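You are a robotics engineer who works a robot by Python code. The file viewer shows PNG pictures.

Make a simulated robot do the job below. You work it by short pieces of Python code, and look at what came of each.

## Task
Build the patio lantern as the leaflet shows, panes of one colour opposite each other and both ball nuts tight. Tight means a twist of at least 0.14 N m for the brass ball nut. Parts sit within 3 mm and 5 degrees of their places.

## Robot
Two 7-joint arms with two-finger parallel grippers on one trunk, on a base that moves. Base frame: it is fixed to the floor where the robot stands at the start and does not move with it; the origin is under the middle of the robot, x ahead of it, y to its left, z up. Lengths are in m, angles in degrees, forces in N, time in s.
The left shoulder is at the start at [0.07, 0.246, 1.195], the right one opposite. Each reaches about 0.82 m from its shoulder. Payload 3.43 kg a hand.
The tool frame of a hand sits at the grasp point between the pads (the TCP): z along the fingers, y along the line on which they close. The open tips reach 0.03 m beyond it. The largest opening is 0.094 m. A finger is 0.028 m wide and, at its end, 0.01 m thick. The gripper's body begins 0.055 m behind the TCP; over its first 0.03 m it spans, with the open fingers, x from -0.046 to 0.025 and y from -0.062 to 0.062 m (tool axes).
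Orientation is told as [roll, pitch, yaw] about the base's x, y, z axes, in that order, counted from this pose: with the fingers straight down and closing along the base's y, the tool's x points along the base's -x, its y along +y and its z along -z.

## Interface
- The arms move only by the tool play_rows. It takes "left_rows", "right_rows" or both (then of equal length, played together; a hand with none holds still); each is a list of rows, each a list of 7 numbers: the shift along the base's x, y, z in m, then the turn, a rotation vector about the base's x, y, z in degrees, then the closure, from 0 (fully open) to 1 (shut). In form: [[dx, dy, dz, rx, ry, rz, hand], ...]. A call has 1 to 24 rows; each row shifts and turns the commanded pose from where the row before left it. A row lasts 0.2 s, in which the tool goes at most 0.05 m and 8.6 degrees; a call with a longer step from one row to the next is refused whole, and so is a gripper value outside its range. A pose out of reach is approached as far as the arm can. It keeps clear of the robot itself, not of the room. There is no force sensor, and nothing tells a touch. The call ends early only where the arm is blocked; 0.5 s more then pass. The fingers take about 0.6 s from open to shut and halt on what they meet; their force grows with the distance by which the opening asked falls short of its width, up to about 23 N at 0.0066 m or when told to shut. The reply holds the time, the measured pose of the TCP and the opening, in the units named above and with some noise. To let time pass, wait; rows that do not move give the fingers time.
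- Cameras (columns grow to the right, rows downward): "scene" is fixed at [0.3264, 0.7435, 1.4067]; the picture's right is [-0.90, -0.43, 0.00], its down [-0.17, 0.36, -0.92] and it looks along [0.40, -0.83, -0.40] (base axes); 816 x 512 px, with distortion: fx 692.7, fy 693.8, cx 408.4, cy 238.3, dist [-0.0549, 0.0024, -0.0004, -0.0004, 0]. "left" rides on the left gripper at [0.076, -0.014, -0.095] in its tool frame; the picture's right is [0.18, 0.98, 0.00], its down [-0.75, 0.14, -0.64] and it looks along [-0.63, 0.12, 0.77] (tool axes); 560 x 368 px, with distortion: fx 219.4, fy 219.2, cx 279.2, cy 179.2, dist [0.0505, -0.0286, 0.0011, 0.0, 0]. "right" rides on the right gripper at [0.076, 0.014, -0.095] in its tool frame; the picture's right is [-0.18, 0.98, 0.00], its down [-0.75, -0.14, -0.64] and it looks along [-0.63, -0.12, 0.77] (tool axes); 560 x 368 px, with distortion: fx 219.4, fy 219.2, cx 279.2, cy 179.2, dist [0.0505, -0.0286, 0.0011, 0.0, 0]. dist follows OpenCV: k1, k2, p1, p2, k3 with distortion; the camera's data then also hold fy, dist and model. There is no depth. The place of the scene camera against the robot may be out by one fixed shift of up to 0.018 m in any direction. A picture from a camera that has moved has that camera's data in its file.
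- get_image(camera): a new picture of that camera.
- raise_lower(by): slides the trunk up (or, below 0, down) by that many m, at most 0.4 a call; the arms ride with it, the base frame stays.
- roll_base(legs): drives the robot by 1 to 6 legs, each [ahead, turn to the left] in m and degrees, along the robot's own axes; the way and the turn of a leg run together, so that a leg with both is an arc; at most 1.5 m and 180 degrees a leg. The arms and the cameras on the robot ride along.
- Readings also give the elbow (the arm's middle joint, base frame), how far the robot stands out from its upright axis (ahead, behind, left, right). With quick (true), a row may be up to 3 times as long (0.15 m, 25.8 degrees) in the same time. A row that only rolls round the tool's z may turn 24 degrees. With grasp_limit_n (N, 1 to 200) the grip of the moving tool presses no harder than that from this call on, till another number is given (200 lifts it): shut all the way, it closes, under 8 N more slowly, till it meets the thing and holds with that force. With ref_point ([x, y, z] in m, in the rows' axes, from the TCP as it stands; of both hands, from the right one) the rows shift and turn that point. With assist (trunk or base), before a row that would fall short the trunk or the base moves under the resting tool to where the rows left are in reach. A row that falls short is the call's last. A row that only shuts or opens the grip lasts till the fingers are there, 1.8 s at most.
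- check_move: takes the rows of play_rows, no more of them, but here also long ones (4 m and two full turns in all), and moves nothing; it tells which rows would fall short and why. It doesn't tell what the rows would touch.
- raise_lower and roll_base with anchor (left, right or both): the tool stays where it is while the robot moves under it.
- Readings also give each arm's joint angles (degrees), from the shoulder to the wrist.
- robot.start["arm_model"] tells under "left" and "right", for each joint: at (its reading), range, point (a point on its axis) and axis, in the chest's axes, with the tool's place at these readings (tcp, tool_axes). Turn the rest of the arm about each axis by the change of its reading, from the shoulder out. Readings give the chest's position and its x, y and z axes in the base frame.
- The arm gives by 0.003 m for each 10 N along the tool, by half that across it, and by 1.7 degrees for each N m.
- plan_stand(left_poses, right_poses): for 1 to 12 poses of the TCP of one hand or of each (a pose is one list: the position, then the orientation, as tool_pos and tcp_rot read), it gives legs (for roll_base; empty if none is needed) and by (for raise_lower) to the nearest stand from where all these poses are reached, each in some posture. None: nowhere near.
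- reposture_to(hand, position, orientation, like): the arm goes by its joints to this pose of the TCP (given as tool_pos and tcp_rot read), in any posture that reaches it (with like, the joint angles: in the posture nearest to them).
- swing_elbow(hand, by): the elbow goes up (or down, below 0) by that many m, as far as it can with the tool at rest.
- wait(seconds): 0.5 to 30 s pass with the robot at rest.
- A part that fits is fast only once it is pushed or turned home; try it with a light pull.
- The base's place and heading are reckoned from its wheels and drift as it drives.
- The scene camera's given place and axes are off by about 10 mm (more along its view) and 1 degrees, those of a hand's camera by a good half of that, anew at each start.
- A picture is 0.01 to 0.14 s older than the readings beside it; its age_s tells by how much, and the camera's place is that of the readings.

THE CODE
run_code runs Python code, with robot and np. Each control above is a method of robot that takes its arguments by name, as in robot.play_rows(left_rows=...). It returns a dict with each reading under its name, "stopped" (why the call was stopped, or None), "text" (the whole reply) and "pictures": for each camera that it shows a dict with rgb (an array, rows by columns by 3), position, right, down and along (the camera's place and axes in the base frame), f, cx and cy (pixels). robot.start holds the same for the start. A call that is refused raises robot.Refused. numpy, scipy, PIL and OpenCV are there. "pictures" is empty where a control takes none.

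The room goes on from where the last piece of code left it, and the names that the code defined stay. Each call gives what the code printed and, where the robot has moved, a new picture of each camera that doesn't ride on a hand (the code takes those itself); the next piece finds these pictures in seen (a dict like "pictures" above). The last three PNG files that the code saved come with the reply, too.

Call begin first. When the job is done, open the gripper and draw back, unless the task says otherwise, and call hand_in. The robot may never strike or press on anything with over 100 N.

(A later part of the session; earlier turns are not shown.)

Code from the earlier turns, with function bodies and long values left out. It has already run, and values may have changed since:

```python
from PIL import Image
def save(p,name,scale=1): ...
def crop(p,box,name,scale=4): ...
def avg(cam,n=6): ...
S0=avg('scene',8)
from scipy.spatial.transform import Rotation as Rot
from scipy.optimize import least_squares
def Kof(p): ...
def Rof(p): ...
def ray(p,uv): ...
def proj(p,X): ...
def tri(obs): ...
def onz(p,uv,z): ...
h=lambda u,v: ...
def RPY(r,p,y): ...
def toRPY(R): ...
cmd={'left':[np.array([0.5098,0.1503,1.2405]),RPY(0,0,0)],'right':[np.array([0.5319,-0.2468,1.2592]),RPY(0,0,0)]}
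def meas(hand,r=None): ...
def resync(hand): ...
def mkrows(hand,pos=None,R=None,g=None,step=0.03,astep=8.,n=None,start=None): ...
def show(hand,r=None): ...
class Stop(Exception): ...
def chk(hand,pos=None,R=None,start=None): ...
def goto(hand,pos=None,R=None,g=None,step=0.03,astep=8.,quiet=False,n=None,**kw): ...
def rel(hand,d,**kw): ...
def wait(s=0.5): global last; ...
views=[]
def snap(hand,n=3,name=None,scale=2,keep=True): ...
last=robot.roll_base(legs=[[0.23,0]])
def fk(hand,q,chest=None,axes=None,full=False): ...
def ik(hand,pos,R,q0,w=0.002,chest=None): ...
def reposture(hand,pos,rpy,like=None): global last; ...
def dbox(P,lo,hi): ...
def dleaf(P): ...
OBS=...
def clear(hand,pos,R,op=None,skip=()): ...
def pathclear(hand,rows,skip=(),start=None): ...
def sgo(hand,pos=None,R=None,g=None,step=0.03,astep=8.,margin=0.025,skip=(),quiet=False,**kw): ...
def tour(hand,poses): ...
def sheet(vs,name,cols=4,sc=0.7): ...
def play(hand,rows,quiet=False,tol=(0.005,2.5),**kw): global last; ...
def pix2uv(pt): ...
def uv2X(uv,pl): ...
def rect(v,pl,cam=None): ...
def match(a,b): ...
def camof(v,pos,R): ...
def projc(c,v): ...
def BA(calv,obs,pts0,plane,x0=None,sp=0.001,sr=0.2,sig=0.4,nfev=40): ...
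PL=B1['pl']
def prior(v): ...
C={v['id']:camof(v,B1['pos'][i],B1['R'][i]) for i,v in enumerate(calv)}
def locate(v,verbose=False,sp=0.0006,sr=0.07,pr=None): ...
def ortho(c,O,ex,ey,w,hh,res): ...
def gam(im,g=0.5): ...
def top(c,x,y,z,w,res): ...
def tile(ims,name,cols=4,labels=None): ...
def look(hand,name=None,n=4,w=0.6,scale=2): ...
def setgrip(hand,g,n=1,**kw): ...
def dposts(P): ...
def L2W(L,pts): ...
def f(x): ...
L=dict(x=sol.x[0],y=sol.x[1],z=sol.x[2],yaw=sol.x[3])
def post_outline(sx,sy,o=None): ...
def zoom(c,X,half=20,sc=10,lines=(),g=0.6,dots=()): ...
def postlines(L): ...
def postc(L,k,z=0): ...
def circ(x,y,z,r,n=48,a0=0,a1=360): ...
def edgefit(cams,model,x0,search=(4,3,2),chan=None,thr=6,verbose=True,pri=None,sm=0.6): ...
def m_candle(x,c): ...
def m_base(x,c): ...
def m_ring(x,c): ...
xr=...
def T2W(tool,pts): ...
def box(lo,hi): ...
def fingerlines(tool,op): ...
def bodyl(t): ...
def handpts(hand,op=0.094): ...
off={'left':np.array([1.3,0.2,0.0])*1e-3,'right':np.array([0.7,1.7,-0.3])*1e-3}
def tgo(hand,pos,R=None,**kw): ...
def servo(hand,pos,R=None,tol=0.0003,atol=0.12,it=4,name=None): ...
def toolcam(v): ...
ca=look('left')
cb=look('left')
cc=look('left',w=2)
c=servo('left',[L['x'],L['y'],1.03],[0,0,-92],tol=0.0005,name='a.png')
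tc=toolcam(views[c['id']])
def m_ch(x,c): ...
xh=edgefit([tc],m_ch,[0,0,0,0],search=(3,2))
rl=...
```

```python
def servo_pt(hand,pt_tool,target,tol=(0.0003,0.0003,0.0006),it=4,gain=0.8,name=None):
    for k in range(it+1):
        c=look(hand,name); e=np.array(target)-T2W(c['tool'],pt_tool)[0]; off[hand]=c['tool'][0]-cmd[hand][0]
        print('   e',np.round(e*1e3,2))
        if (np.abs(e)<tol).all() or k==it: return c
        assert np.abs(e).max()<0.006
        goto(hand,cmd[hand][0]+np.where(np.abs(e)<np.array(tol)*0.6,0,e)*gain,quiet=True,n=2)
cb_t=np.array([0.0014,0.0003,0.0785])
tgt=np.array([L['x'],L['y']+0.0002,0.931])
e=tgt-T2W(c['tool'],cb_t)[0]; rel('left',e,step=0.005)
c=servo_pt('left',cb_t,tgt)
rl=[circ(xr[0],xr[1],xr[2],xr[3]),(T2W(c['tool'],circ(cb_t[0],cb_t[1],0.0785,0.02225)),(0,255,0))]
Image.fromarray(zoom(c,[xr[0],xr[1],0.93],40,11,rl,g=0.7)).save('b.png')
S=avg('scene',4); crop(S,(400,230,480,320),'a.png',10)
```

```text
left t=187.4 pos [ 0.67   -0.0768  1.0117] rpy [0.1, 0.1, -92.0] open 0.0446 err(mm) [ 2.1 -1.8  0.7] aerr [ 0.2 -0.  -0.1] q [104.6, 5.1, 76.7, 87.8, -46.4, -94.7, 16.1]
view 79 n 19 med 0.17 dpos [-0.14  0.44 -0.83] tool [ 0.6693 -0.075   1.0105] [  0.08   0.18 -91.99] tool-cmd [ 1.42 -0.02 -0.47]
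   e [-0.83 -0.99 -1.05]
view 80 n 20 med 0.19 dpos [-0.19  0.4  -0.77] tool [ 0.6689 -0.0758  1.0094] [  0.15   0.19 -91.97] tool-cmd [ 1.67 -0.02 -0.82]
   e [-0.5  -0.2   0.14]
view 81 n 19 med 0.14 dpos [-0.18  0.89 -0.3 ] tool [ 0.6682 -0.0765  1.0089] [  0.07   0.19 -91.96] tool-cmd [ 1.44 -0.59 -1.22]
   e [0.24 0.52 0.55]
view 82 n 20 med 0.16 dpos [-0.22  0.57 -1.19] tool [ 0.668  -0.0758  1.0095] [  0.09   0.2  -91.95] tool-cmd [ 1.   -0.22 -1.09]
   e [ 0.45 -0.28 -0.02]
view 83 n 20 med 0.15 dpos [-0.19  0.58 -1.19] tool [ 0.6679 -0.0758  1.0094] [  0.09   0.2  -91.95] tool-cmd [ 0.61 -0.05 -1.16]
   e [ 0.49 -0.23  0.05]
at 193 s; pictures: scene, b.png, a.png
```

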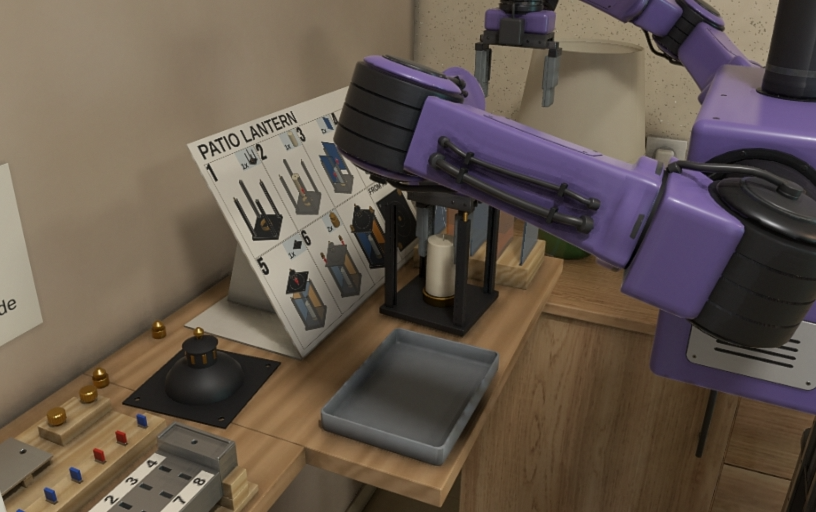

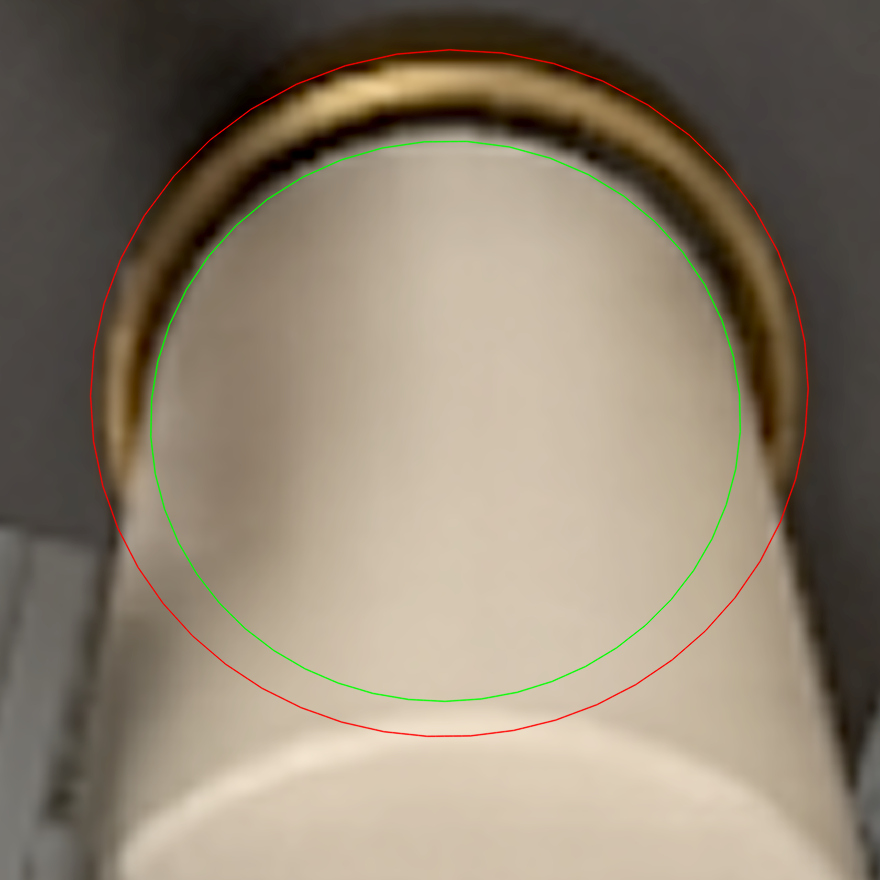

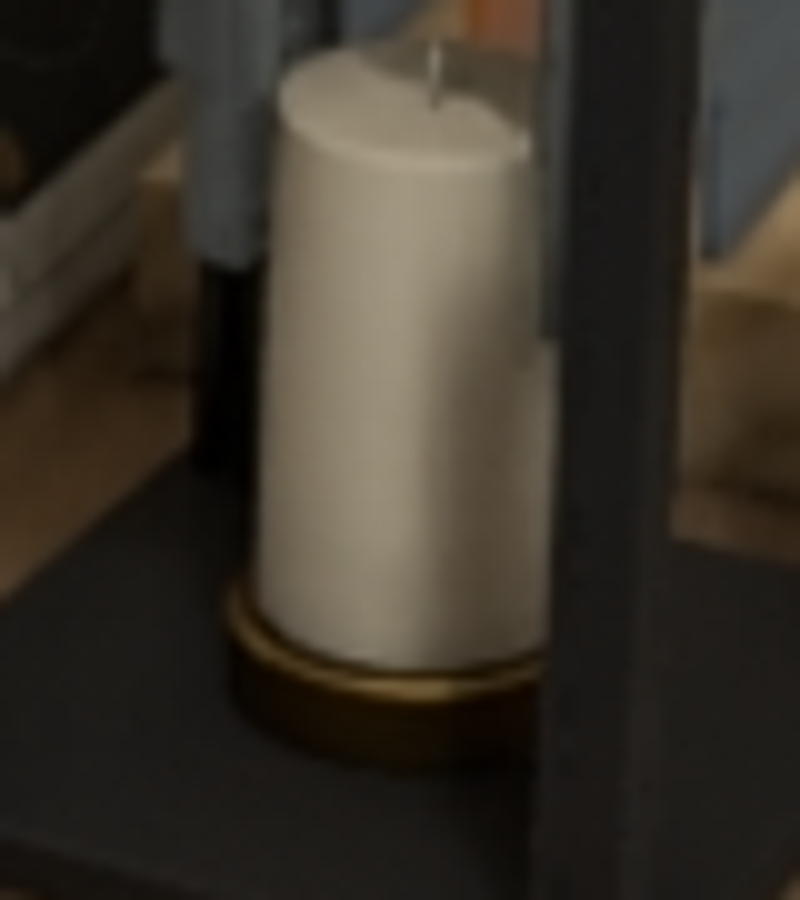

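```python
def m_ch2(x,c): return [(circ(x[0],x[1],0.0025,0.02225,30,-60,60),0)]
for d in [[0.0003,0,-0.005],[0,0,-0.006],[0,0,-0.005],[0,0,-0.0015],[0,0,-0.001]]:
    rel('left',d,step=0.002,quiet=True); c=look('left')
    x=edgefit([toolcam(views[c['id']])],m_ch2,[0.001,0.0007],search=(3,2),verbose=False,thr=2)
    print('   bottom',T2W(c['tool'],cb_t)[0],'top in hand',np.round(x*1e3,2))
    if (c['tool'][0]-cmd['left'][0])[2]>0.0006: break
S=avg('scene',4); crop(S,(400,230,480,320),'a.png',8)
Image.fromarray(zoom(c,[xr[0],xr[1],0.95],60,6,rl[:1],g=0.7)).save('b.png')
```

```text
view 84 n 19 med 0.13 dpos [-0.35  0.45 -1.18] tool [ 0.6686 -0.0762  1.0049] [  0.05   0.17 -91.98] tool-cmd [ 0.99 -0.45 -0.69]
   bottom [ 0.6691 -0.0746  0.9264] top in hand [1.03 0.56]
view 85 n 18 med 0.19 dpos [-1.01  0.8  -0.4 ] tool [ 0.6688 -0.0757  0.9985] [  0.06   0.19 -91.98] tool-cmd [ 1.17  0.03 -1.15]
   bottom [ 0.6693 -0.0741  0.92  ] top in hand [1.03 0.57]
view 86 n 17 med 0.15 dpos [-0.67  0.69 -0.87] tool [ 0.6691 -0.0757  0.9956] [  0.07   0.11 -92.  ] tool-cmd [1.45 0.02 0.95]
   bottom [ 0.6695 -0.0742  0.9171] top in hand [1.02 0.56]
at 197 s; pictures: scene, a.png, b.png
```

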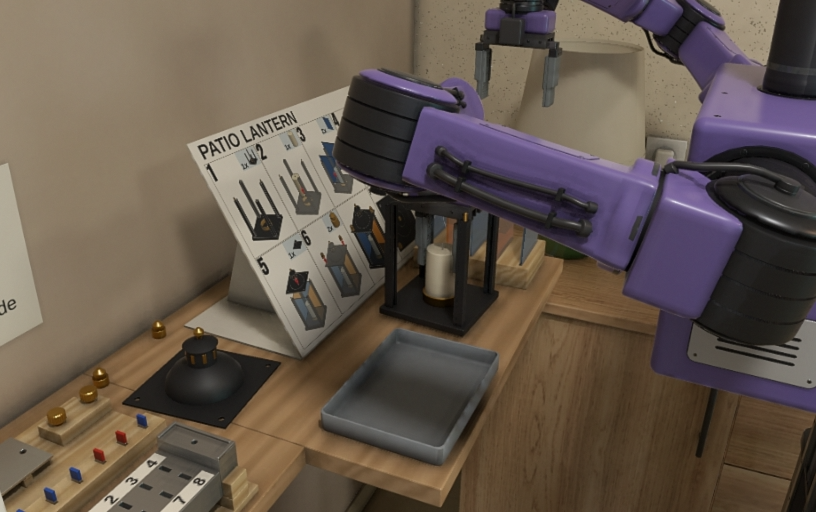

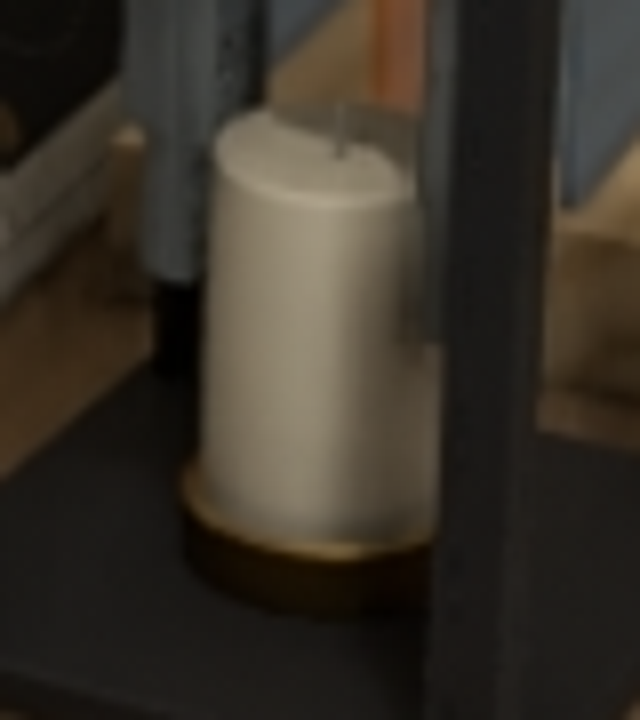

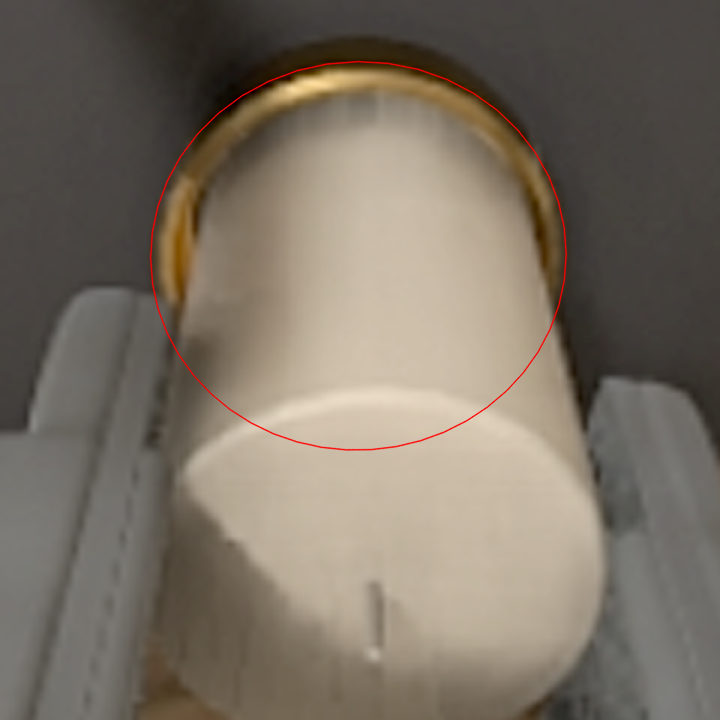

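```python
rel('left',[0,0,0.0012],quiet=True)
setgrip('left',0.32)
rel('left',[0,0,0.05],step=0.012); ca=look('left')
rel('left',[0,0,0.09],step=0.025); cb=look('left')
sgo('left',[0.68,0.04,1.15],[0,0,-90],g=0); cc=look('left')
sgo('left',[0.66,0.14,1.13],[0,-25,-90]); cd=look('left','a.png')
xc2=edgefit([ca,cb,cc,cd],m_candle,[L['x'],L['y'],0.992,0.02225])
tile([zoom(c,[L['x'],L['y'],0.95],50,4,[circ(*xc2),circ(xr[0],xr[1],xr[2],xr[3])]+postlines(L),g=0.7) for c in [ca,cb,cc,cd]],'b.png')
```

```text
left t=198.5 pos [ 0.6691 -0.0775  0.9948] rpy [0.0, 0.1, -92.0] open 0.0633 err(mm) [ 1.5 -1.7 -1. ] aerr [ 0.2  0.1 -0.1] q [102.1, 4.8, 76.4, 87.6, -49.2, -93.8, 16.2]
left t=200.0 pos [ 0.6681 -0.0763  1.0463] rpy [0.1, 0.0, -92.0] open 0.0633 err(mm) [ 0.5 -0.5  0.5] aerr [ 0.1 -0.  -0.1] q [107.5, 5.4, 79.1, 87.1, -41.8, -98.8, 17.1]
view 87 n 31 med 0.12 dpos [-0.44  0.45 -0.96] tool [ 0.669  -0.0754  1.0446] [  0.04   0.14 -92.  ] tool-cmd [ 1.38  0.39 -1.22]
left t=201.9 pos [ 0.6684 -0.0776  1.1349] rpy [0.1, 0.0, -92.0] open 0.0633 err(mm) [ 0.8 -1.8 -0.9] aerr [ 0.1 -0.  -0.1] q [116.1, 4.7, 83.4, 82.2, -28.8, -108.9, 18.9]
view 88 n 77 med 0.1 dpos [-0.2   0.67 -0.31] tool [ 0.6679 -0.0763  1.1345] [  0.01   0.19 -91.99] tool-cmd [ 0.3  -0.51 -1.29]
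left t=203.9 pos [0.6812 0.0382 1.1496] rpy [-0.2, -0.1, -90.1] open 0.0942 err(mm) [ 1.2 -1.8 -0.4] aerr [-0.1  0.2 -0.1] q [118.2, 25.3, 82.1, 96.6, -27.6, -111.8, 16.3]
view 89 n 97 med 0.1 dpos [-0.23  1.25 -0.4 ] tool [0.6809 0.0391 1.1485] [ -0.27  -0.   -90.02] tool-cmd [ 0.86 -0.93 -1.53]
left t=205.9 pos [0.6599 0.1399 1.1298] rpy [0.2, -25.2, -90.2] open 0.0942 err(mm) [-0.1 -0.1 -0.2] aerr [-0.2 -0.2 -0.1] q [106.4, 60.1, 90.9, 116.6, -34.5, -93.7, -4.4]
view 90 n 96 med 0.09 dpos [-0.1   0.27 -0.96] tool [0.6611 0.1394 1.1288] [  0.1  -25.01 -90.07] tool-cmd [ 1.07 -0.64 -1.15]
fit [0.6696, -0.07455, 0.99295, 0.0223] [(43, 0.11), (48, 0.06), (48, 0.12), (48, 0.19)]
at 207 s; pictures: scene, a.png, b.png
```

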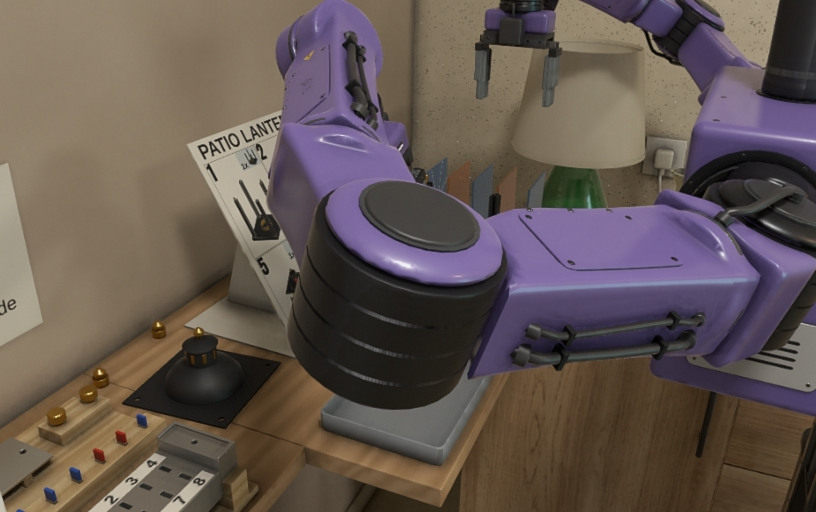

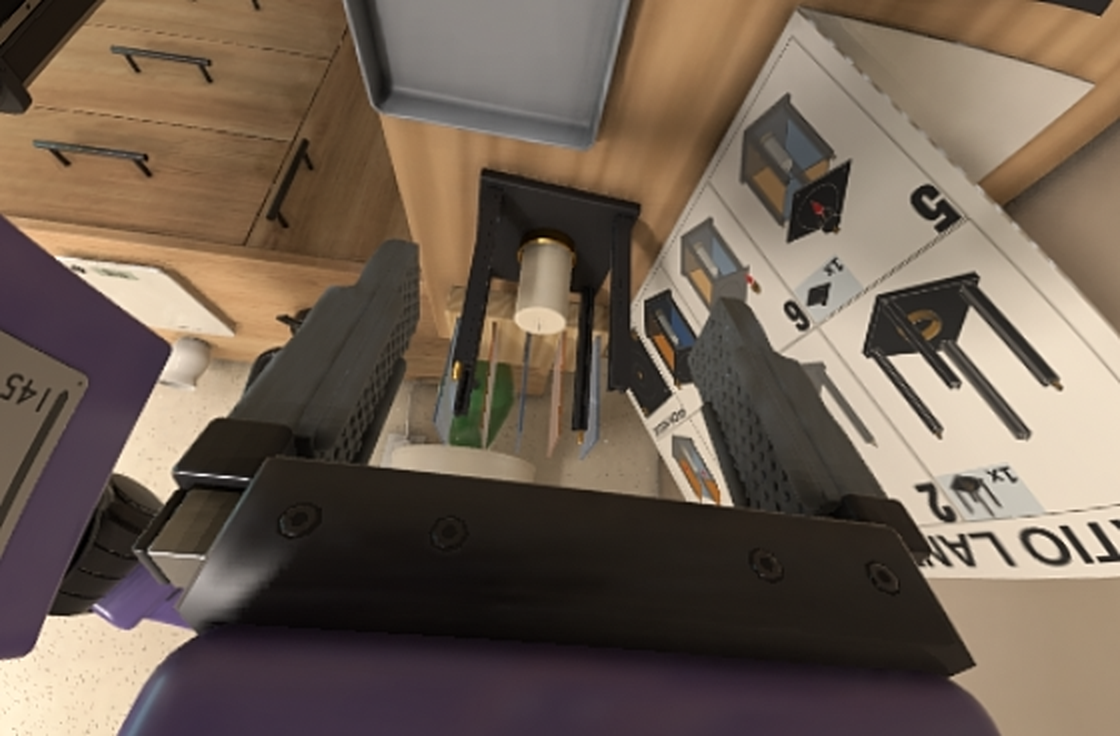

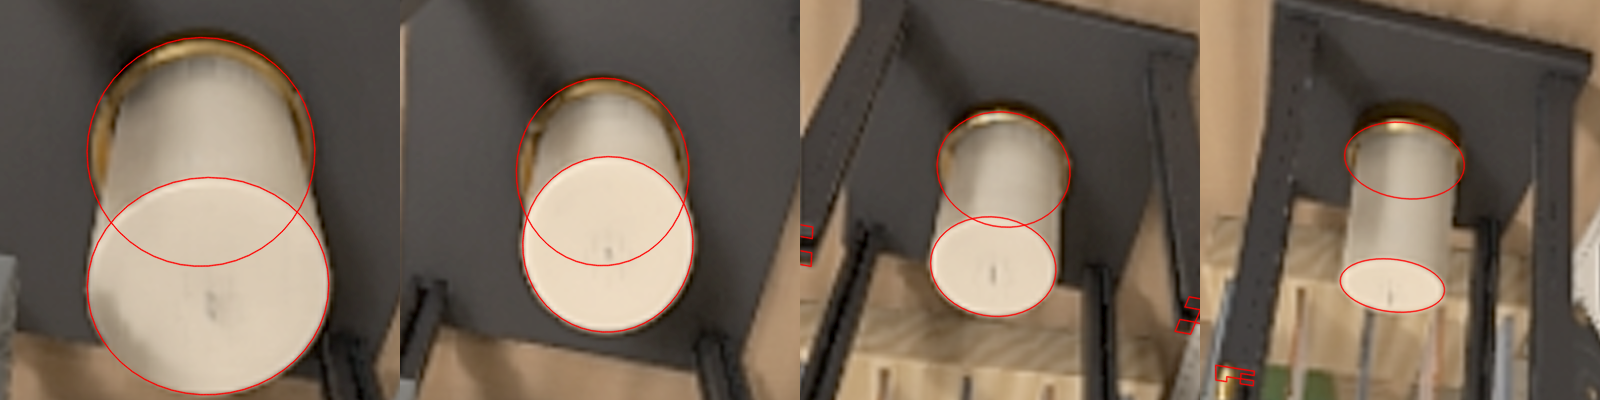

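```python
ZP=0.916
sgo('left',[0.66,0.2,1.17],[0,-25,-90])
rk=[C[56]]
sgo('right',[0.60,-0.22,1.15],[0,0,90]); rk.append(look('right'))
sgo('right',[0.68,-0.22,1.15],[0,0,90]); rk.append(look('right','a.png'))
sgo('right',[0.74,-0.23,1.16],[0,0,90]); rk.append(look('right'))
sgo('right',[0.68,-0.25,1.17],[0,0,30]); rk.append(look('right'))
sgo('right',[0.62,-0.25,1.16],[0,0,0]); rk.append(look('right'))
sgo('right',[0.58,-0.22,1.15],[0,-10,0]); rk.append(look('right','b.png'))
print(last['right_elbow'])
tile([gam(top(c,0.665,-0.245,1.06,0.2,0.0004),0.8) for c in rk[:6]],'c.png',3,[c['id'] for c in rk[:6]])
```

```text
left t=207.7 pos [0.6617 0.1987 1.1698] rpy [0.2, -25.0, -90.1] open 0.0942 err(mm) [ 1.7 -1.3 -0.2] aerr [-0.  -0.2 -0. ] q [112.1, 66.8, 90.8, 113.0, -24.2, -104.6, -6.7]
right t=208.9 pos [ 0.6004 -0.2178  1.1501] rpy [-0.2, 0.0, 89.8] open 0.094 err(mm) [0.4 2.2 0.1] aerr [-0.  -0.2 -0.2] q [119.3, 64.9, 87.1, 125.9, -20.9, -126.9, 18.3]
view 91 n 57 med 0.07 dpos [0.34 0.53 0.04] tool [ 0.6005 -0.2173  1.1505] [-0.06 -0.14 89.89] tool-cmd [0.55 2.69 0.54]
right t=210.6 pos [ 0.6811 -0.2183  1.1489] rpy [0.1, -0.1, 89.9] open 0.094 err(mm) [ 1.1  1.7 -1.1] aerr [ 0.1  0.1 -0.1] q [112.5, 55.7, 88.6, 109.0, -26.6, -127.6, 10.5]
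view 92 n 72 med 0.13 dpos [ 0.06 -0.37 -0.07] tool [ 0.6809 -0.2182  1.1496] [-0.06 -0.15 89.93] tool-cmd [ 0.87  1.84 -0.39]
right t=212.2 pos [ 0.7399 -0.2281  1.1592] rpy [0.0, -0.2, 89.9] open 0.094 err(mm) [-0.1  1.9 -0.8] aerr [ 0.2 -0.  -0.1] q [110.3, 48.7, 89.3, 93.8, -28.2, -130.1, 3.9]
view 93 n 89 med 0.14 dpos [ 0.93  0.43 -0.36] tool [ 0.7408 -0.2275  1.1591] [-0.06 -0.16 89.91] tool-cmd [ 0.84  2.54 -0.87]
right t=215.0 pos [ 0.6802 -0.2479  1.1691] rpy [0.1, 0.2, 29.8] open 0.094 err(mm) [ 0.2  2.1 -0.9] aerr [-0.   0.2 -0.2] q [127.3, 57.8, 74.1, 107.3, -23.4, -124.0, 62.0]
view 94 n 48 med 0.08 dpos [-0.28  0.74 -0.31] tool [ 0.6814 -0.2476  1.1695] [ 0.18  0.29 29.99] tool-cmd [ 1.39  2.42 -0.55]
right t=216.9 pos [ 0.6202 -0.2477  1.1582] rpy [0.1, -0.3, -0.1] open 0.094 err(mm) [ 0.2  2.3 -1.8] aerr [ 0.1 -0.3 -0.1] q [137.4, 65.6, 67.0, 121.5, -22.0, -121.2, 95.6]
view 95 n 55 med 0.1 dpos [-0.16  0.28 -0.47] tool [ 0.6206 -0.2479  1.1588] [ 0.06 -0.04 -0.02] tool-cmd [ 0.61  2.05 -1.16]
right t=218.5 pos [ 0.5811 -0.2188  1.15  ] rpy [0.1, -9.9, 0.0] open 0.094 err(mm) [1.1 1.2 0. ] aerr [0.1 0.1 0. ] q [140.6, 69.6, 69.3, 136.1, -30.7, -113.2, 101.7]
view 96 n 69 med 0.09 dpos [ 0.15  0.68 -0.38] tool [ 0.5815 -0.2182  1.1498] [ 0.15 -9.8  -0.03] tool-cmd [ 1.53  1.82 -0.22]
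[0.3868, -0.5087, 1.2843]
at 219 s; pictures: scene, a.png, b.png, c.png
```

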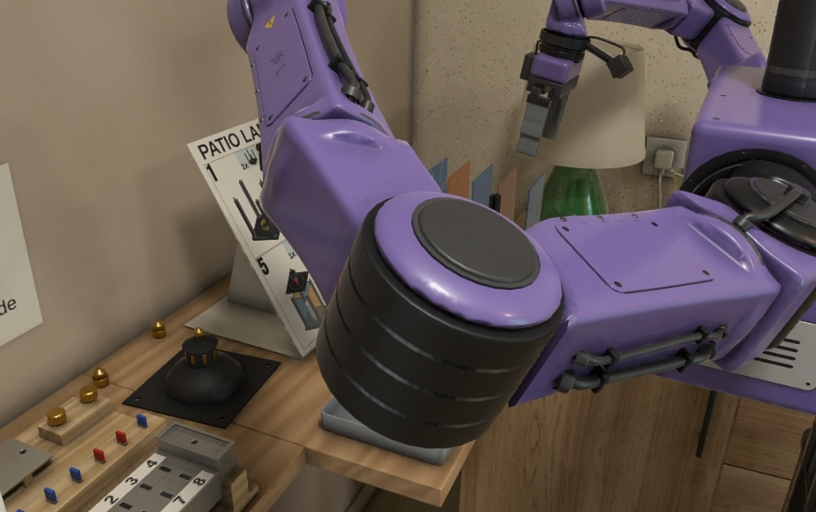

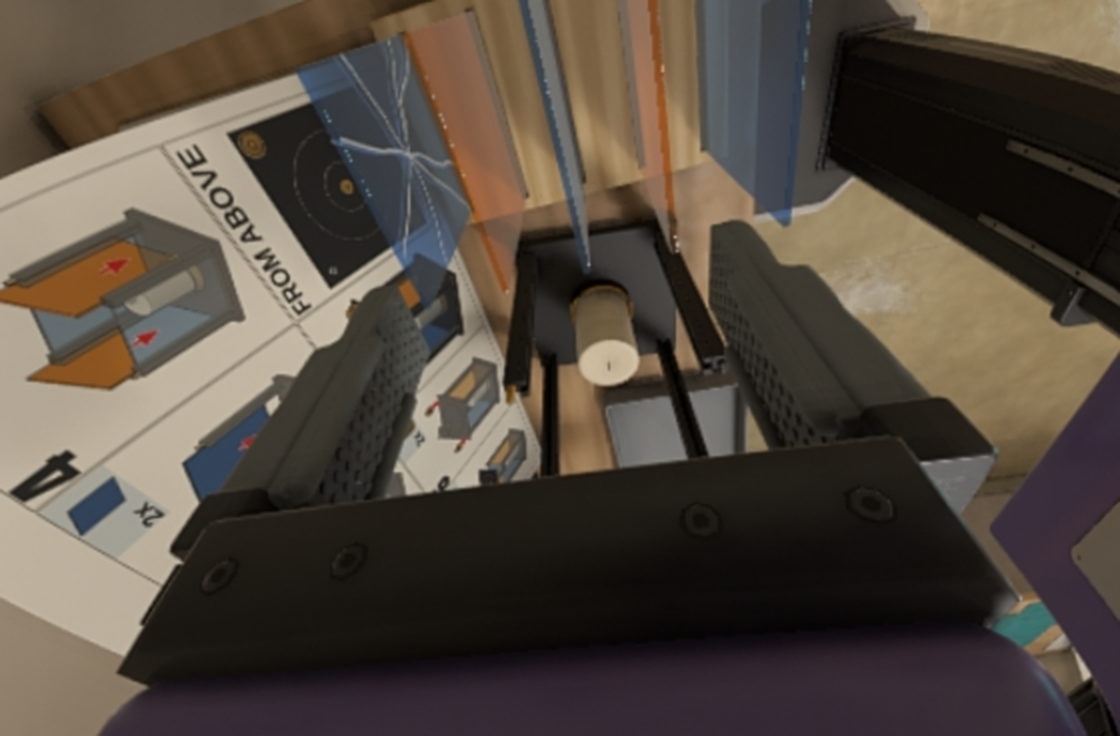

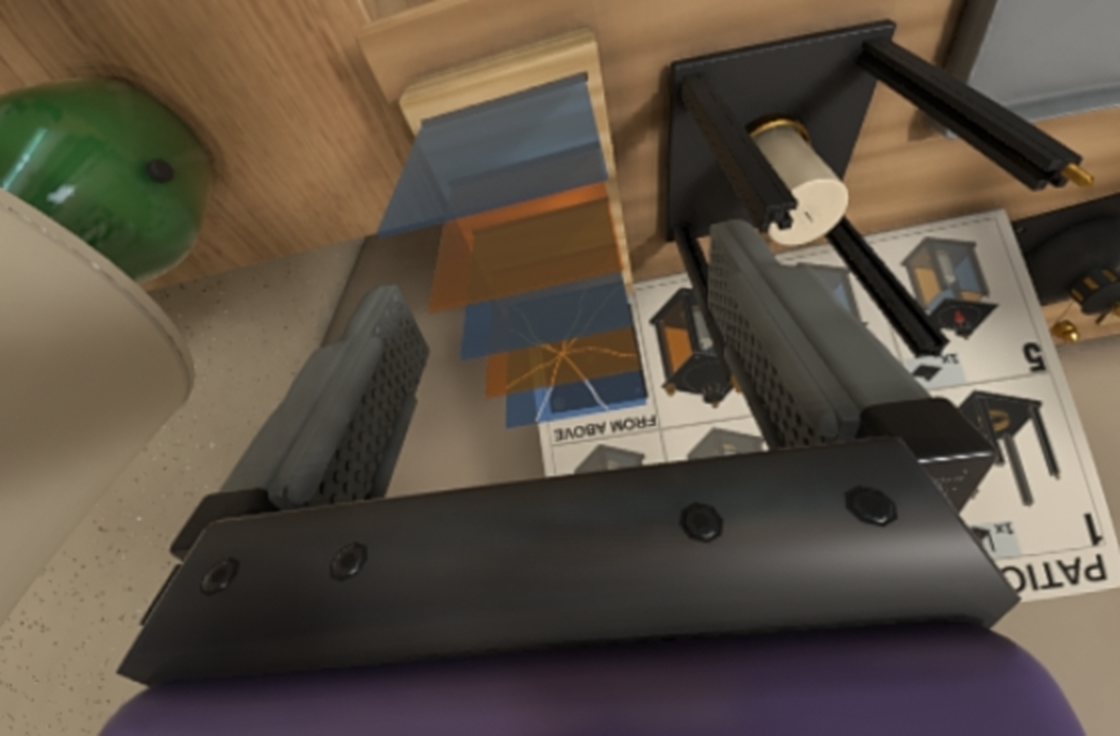

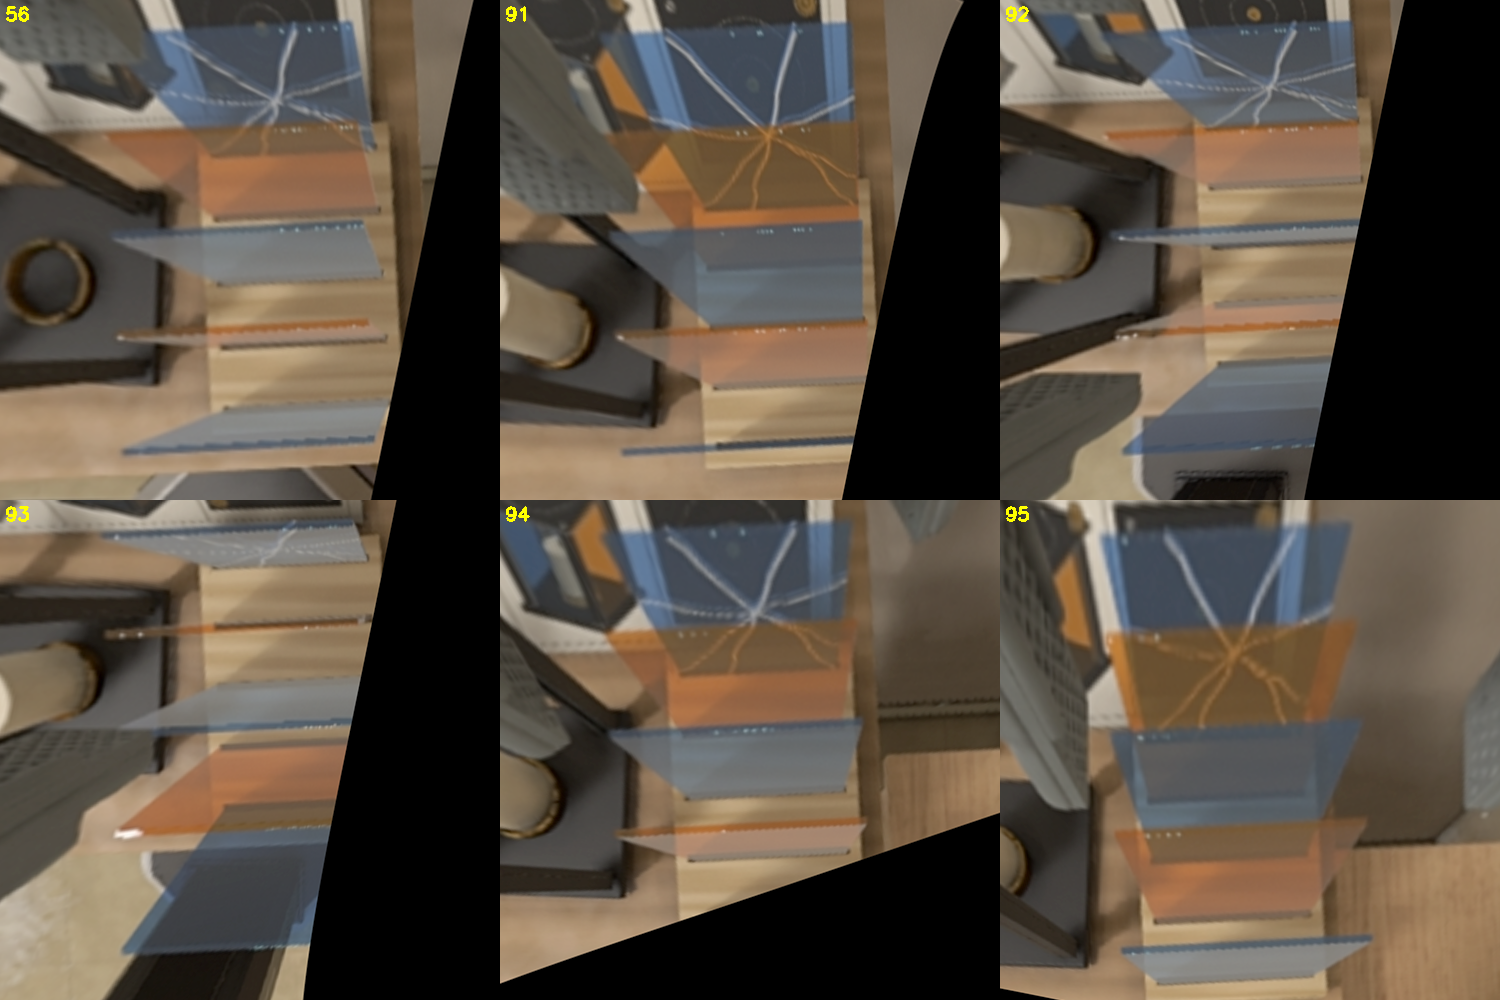

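```python
S0['cam']='scene'
pp=[(np.r_[L2W(L,[-0.0557,0.0557,0.012])[0]],(370+573/6,140+440/6)),(L2W(L,[0.0557,-0.0557,0.012])[0],(370+340/6,140+210/6)),
 ([0.71237,0.29294,0.9805],(1288/5,300+430/5)),(L2W(L,[-0.065,0.065,ZP-L['z']])[0],(370+560/6,140+1140/6)),(L2W(L,[0.065,0.065,ZP-L['z']])[0],(370+58/6,140+1008/6)),
 (uv2X(pix2uv([[40,47]]),PL)[0],(180+35/5,75+345/5)),(uv2X(pix2uv([[639.5,38]]),PL)[0],(180+865/5,75+47/5)),(uv2X(pix2uv([[47,476]]),PL)[0],(180+612/5,75+1415/5))]
def f(x):
    c=camof(S0,S0['position']+x[:3]*1e-3,Rot.from_rotvec(x[3:],degrees=True).as_matrix()@Rof(S0))
    return np.r_[np.concatenate([proj(c,X)-(np.array(u)-0.5) for X,u in pp]),x[:3]/15,x[3:]/1.5]
sol=least_squares(f,np.zeros(6)); x=sol.x; print(x,np.round(sol.fun,1))
SC=locate(S0,pr=(S0['position']+x[:3]*1e-3,Rot.from_rotvec(x[3:],degrees=True).as_matrix()@Rof(S0)),sp=0.003,sr=0.2); print(SC['n'],SC['position'],[np.round(proj(SC,X)-(np.array(u)-0.5),1) for X,u in pp])
def scene(n=4):
    p=avg('scene',n); c=dict(SC); c['rgb']=p['rgb']; return c
lampobs=[(SC,[h(1030,300),h(1090,325),h(1170,336),h(1240,332),h(1289,315)],0),(SC,[h(1286,98),h(1250,85),h(1180,80),h(1250,106)],1),
 (C[96],[h(0,190),h(100,255),h(165,315),h(193,375)],0),(C[8],[h(0,5),h(100,75),h(165,160),h(187,240)],0)]
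def f(x):
    r=[]
    for c,ps,k in lampobs:
        cq=proj(c,circ(x[0],x[1],x[2+k],x[4+k],720))
        for u in ps: r.append(np.linalg.norm(cq-np.array(u),axis=1).min())
    return r
sol=least_squares(f,[0.6,-0.56,1.04,1.23,0.12,0.09],diff_step=1e-3); xl=sol.x; print('lamp',xl,np.round(sol.fun,1))
ll=[circ(xl[0],xl[1],xl[2],xl[4]),circ(xl[0],xl[1],xl[3],xl[5])]
tile([zoom(SC,[0.6,-0.56,1.1],100,3,ll,g=1),zoom(C[8],[0.6,-0.5,1.1],100,3,ll,g=1)],'a.png',2)
tile([gam(top(c,0.665,-0.245,0.932,0.2,0.0004),0.8) for c in rk[:6]],'c.png',3,[c['id'] for c in rk[:6]])
```

```text
[ 1.0351  6.6123 -8.4496 -0.5632  0.9555  0.3095] [ 0.5  0.1  0.3  0.1  0.  -0.1 -0.2  0.2 -0.1 -1.5 -0.4  0.4  0.1  0.3 -0.2  0.4  0.1  0.4 -0.6 -0.4  0.6  0.2]
206 [0.3258 0.7515 1.398 ] [array([ 0.4, -0.9]), array([ 0.2, -0.7]), array([ 0.6, -1.3]), array([-0., -1.]), array([ 0.1, -2.4]), array([-0.2,  0.1]), array([-0. , -0.1]), array([ 0.3, -0.6])]
lamp [ 0.5998 -0.5962  1.0237  1.2179  0.1378  0.0964] [0.3 1.6 1.5 0.3 2.6 0.1 0.7 0.6 0.7 1.3 0.7 0.4 0.4 2.5 2.5 0.2 0.4]
at 219 s; pictures: a.png, c.png
```

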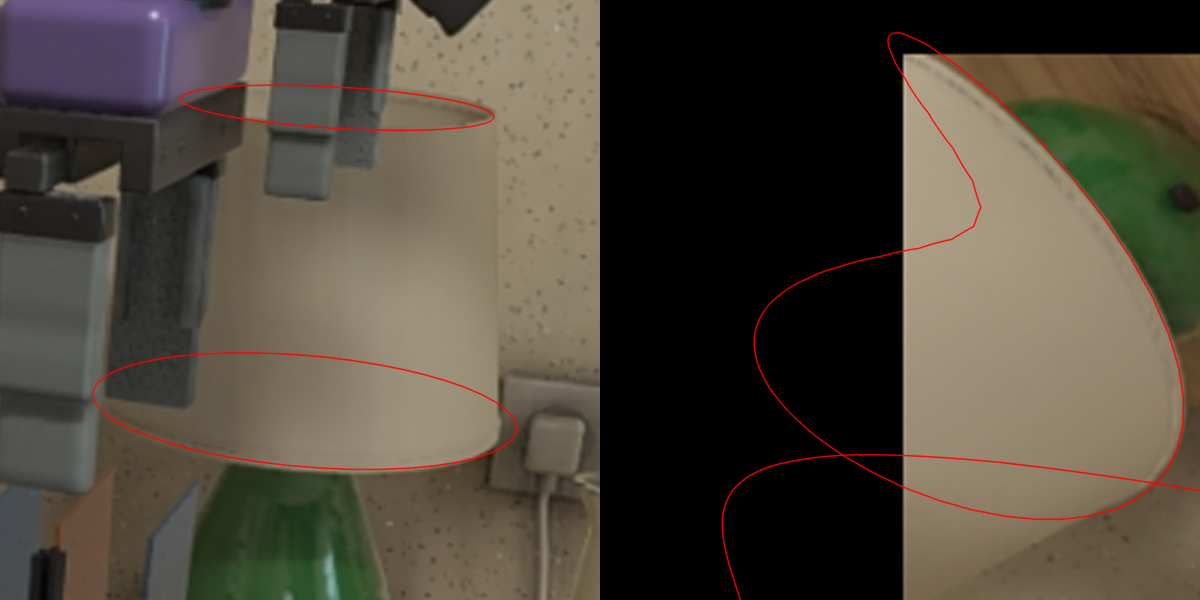

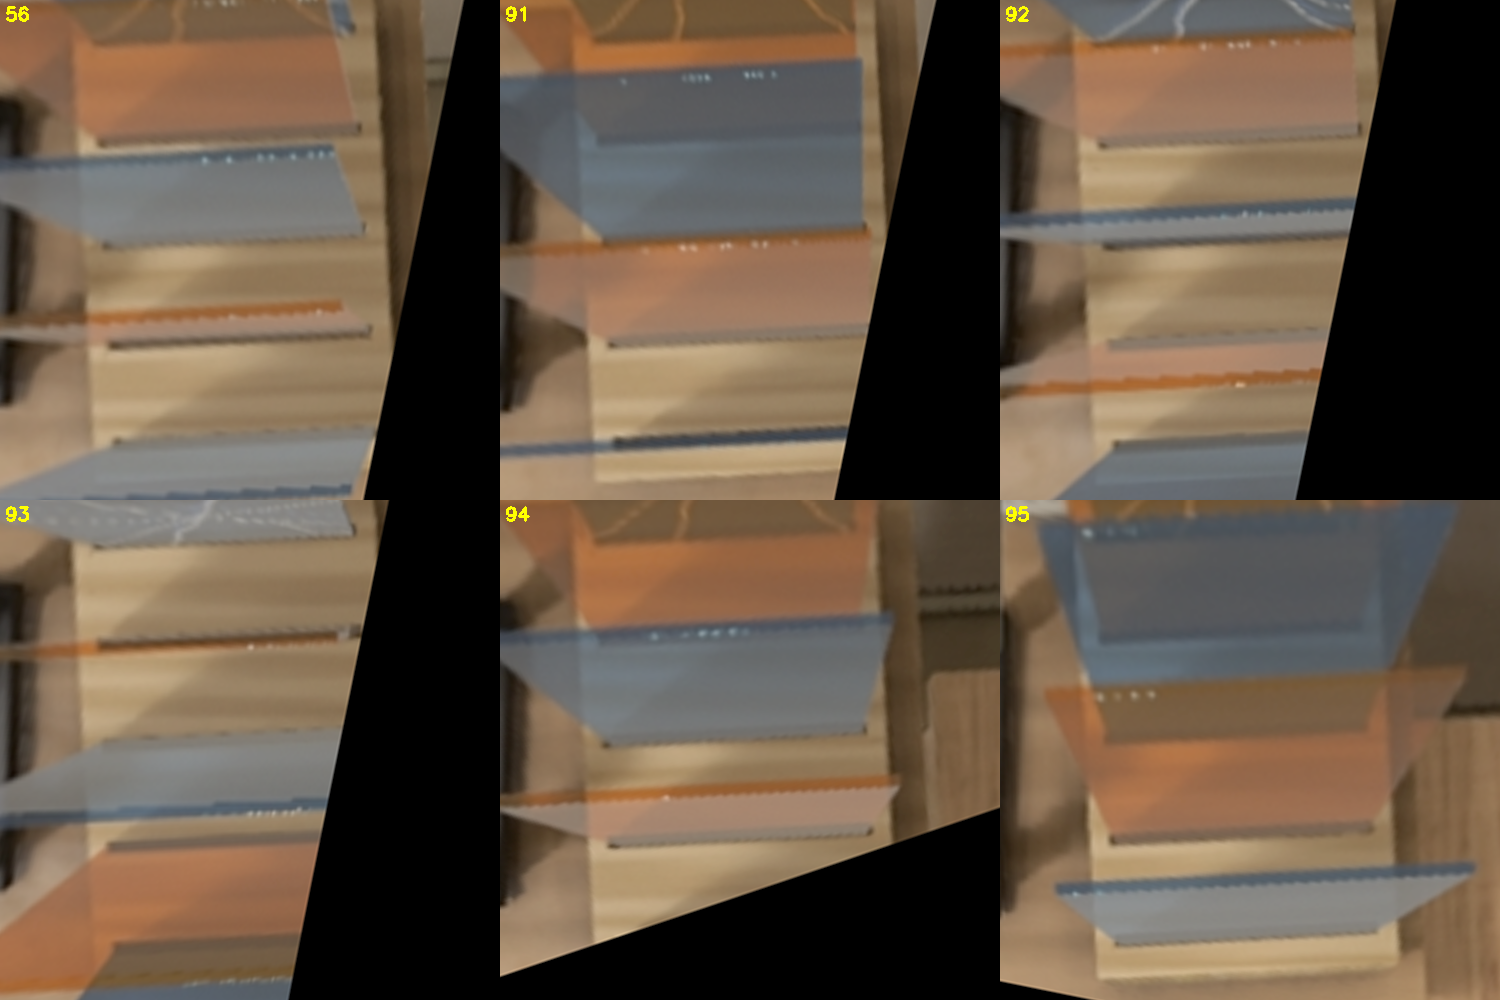

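```python
def dlamp(P):
    P=np.atleast_2d(P); r=np.interp(P[:,2],[1.02,1.225],[0.138,0.105])
    return np.hypot(np.maximum(np.hypot(P[:,0]-0.6,P[:,1]+0.59)-r,0),np.maximum(P[:,2]-1.23,0))
OBS['lamp']=dlamp
def armclear(hand):
    _,_,p=fk(hand,last[hand+'_joint angles'],full=True)
    Pn=np.vstack([np.linspace(p[1],p[3],8),np.linspace(p[3],p[5],10)])
    d={k:round(float(f(Pn).min())-0.06,3) for k,f in OBS.items()}; k=min(d,key=d.get); print(hand,'elbow',p[3],'arm clearance',k,d[k]); return d[k]
def swing(hand,by):
    global last
    last=robot.swing_elbow(hand=hand,by=by); show(hand); armclear(hand)
slot={1:(0.5906,-0.2434),2:(0.6302,-0.2415),3:(0.6706,-0.2392),4:(0.7110,-0.2371)}
armclear('right')
tgo('right',[0.66,-0.239,1.16],[0,0,93.1]); armclear('right')
swing('right',0.1)
tgo('right',[*slot[3],1.105],g=0.76,margin=0.005); armclear('right')
c=look('right','a.png')
def panelines(x,y,yaw,zt=1.06,w=0.1,hh=0.15,t=0.003):
    R=Rot.from_euler('z',yaw,degrees=True).as_matrix(); return np.array(box([-t/2,-w/2,-hh],[t/2,w/2,0]))@R.T+[x,y,zt]
Image.fromarray(zoom(c,[*slot[3],1.03],(70,80),6,[panelines(*slot[3],3.1,0.932,0.104,0.0001,0.004),panelines(0.6734,-0.2396,3.1,1.06,0.1,0.0001)],g=0.8)).save('b.png')
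```

```text
right elbow [ 0.3881 -0.5083  1.2827] arm clearance lamp 0.073
right t=222.0 pos [ 0.6598 -0.2374  1.1598] rpy [0.3, 0.1, 93.2] open 0.094 err(mm) [ 0.5  3.3 -0.5] aerr [-0.1  0.3  0.1] q [121.2, 60.2, 81.7, 112.6, -23.1, -127.0, 5.4]
right elbow [ 0.4438 -0.4832  1.2741] arm clearance lamp 0.035
right t=223.5 pos [ 0.6592 -0.2381  1.1618] rpy [0.2, 0.2, 93.1] open 0.094 err(mm) [-0.1  2.6  1.5] aerr [-0.2  0.2 -0. ] q [155.0, 49.4, 41.7, 112.6, -21.1, -102.2, -17.3]
right elbow [ 0.4035 -0.4536  1.3645] arm clearance lamp 0.122
right t=224.4 pos [ 0.6695 -0.2397  1.1055] rpy [0.3, 0.2, 93.1] open 0.023 err(mm) [-0.4  1.2  0.2] aerr [-0.2  0.3 -0. ] q [148.9, 50.0, 40.0, 114.8, -30.4, -93.6, -19.6]
right elbow [ 0.4206 -0.4565  1.3496] arm clearance lamp 0.097
view 97 n 47 med 0.13 dpos [0.18 1.11 0.13] tool [ 0.6701 -0.2383  1.1059] [ 0.26  0.02 93.03] tool-cmd [0.2  2.6  0.57]
at 225 s; pictures: scene, a.png, b.png
```

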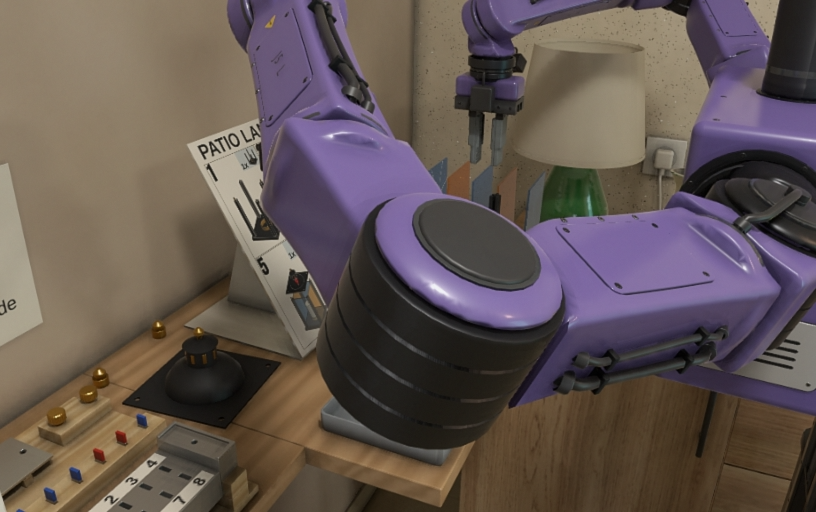

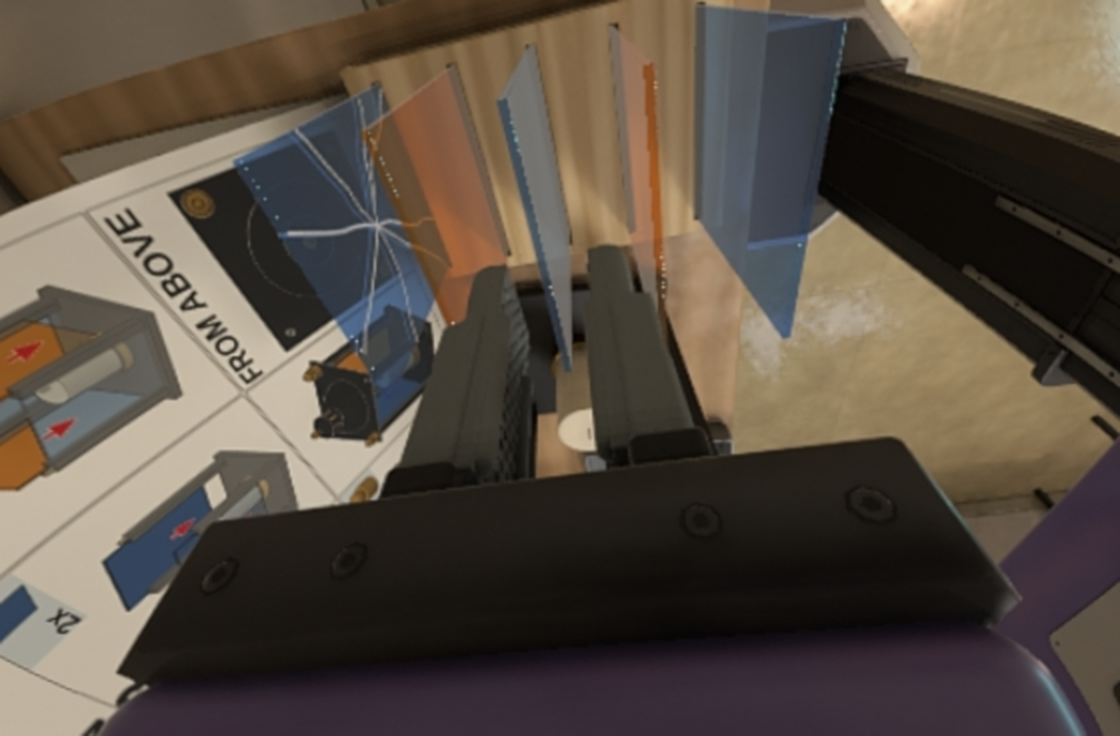

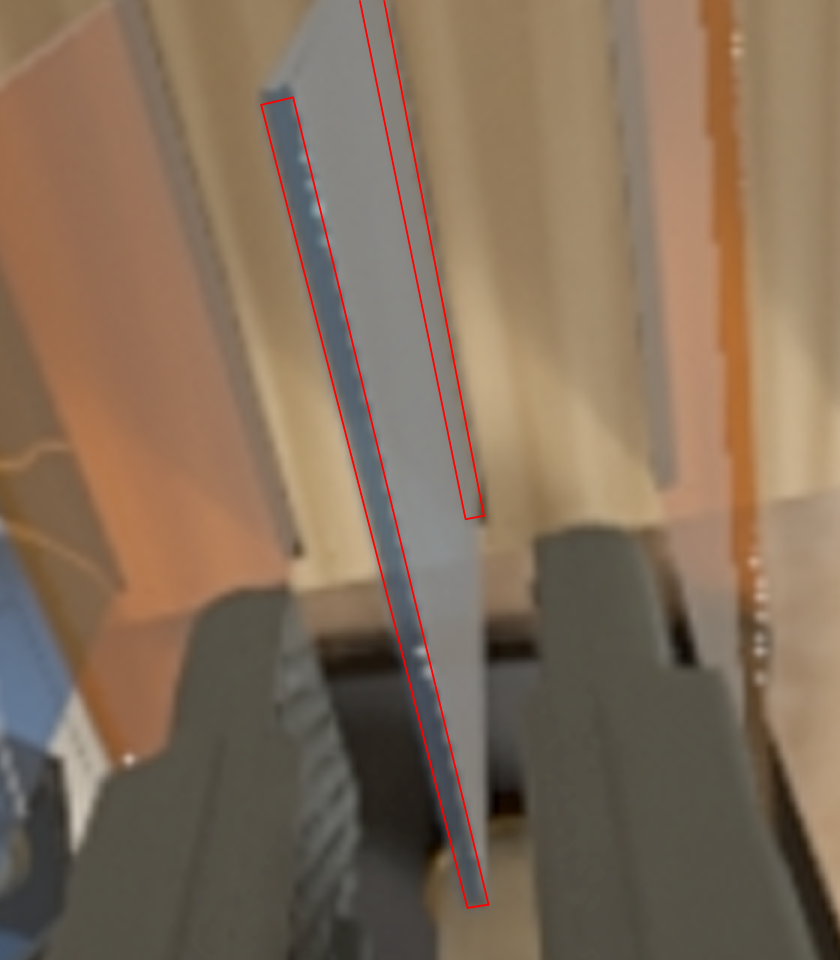

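```python
off['right']=c['tool'][0]-cmd['right'][0]
tgo('right',[slot[3][0],slot[3][1]-0.0005,1.055],step=0.012,skip=('panes',),margin=0.015); armclear('right')
c=servo_pt('right',[0,0,0.123],[slot[3][0],slot[3][1]-0.0005,0.932],tol=(0.0004,0.0008,0.001),it=2)
setgrip('right',0.87); setgrip('right',1); setgrip('right',1,3)
cg=look('right','a.png')
```

```text
right t=226.6 pos [ 0.6714 -0.2406  1.0539] rpy [0.3, 0.2, 93.1] open 0.023 err(mm) [ 1.   1.7 -0.5] aerr [-0.2  0.3 -0. ] q [143.9, 50.6, 37.8, 117.2, -38.9, -85.8, -20.9]
right elbow [ 0.4331 -0.4593  1.3355] arm clearance lamp 0.077
view 98 n 18 med 0.1 dpos [-0.25  0.81  0.68] tool [ 0.6715 -0.2397  1.0546] [ 0.24  0.05 93.03] tool-cmd [1.12 2.59 0.16]
   e [-0.4   0.14  0.4 ]
view 99 n 19 med 0.08 dpos [-0.23  0.81  0.72] tool [ 0.6715 -0.2397  1.0546] [ 0.24  0.05 93.04] tool-cmd [1.46 2.58 0.19]
   e [-0.43  0.16  0.37]
view 100 n 17 med 0.08 dpos [0.05 0.79 0.28] tool [ 0.6709 -0.2388  1.0548] [ 0.26  0.09 92.99] tool-cmd [1.17 3.53 0.32]
   e [ 0.24 -0.71  0.24]
right t=230.0 pos [ 0.6694 -0.2401  1.0546] rpy [0.2, 0.2, 93.1] open 0.0116 err(mm) [-0.3  2.2  0.2] aerr [-0.2  0.2 -0. ] q [143.9, 50.6, 37.8, 117.4, -38.9, -85.7, -20.8]
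right t=230.6 pos [ 0.6698 -0.2399  1.0545] rpy [0.2, 0.2, 93.1] open 0.0069 err(mm) [0.1 2.4 0.1] aerr [-0.2  0.2 -0. ] q [143.9, 50.5, 37.8, 117.3, -38.9, -85.6, -20.8]
right t=231.3 pos [ 0.6698 -0.2399  1.0545] rpy [0.2, 0.2, 93.1] open 0.0069 err(mm) [0.1 2.4 0.1] aerr [-0.2  0.2 -0. ] q [143.9, 50.5, 37.8, 117.3, -38.9, -85.7, -20.8]
view 101 n 18 med 0.14 dpos [0.1  0.63 0.19] tool [ 0.6704 -0.2391  1.0545] [ 0.21  0.06 92.99] tool-cmd [0.68 3.2  0.11]
at 232 s; pictures: scene, a.png
```

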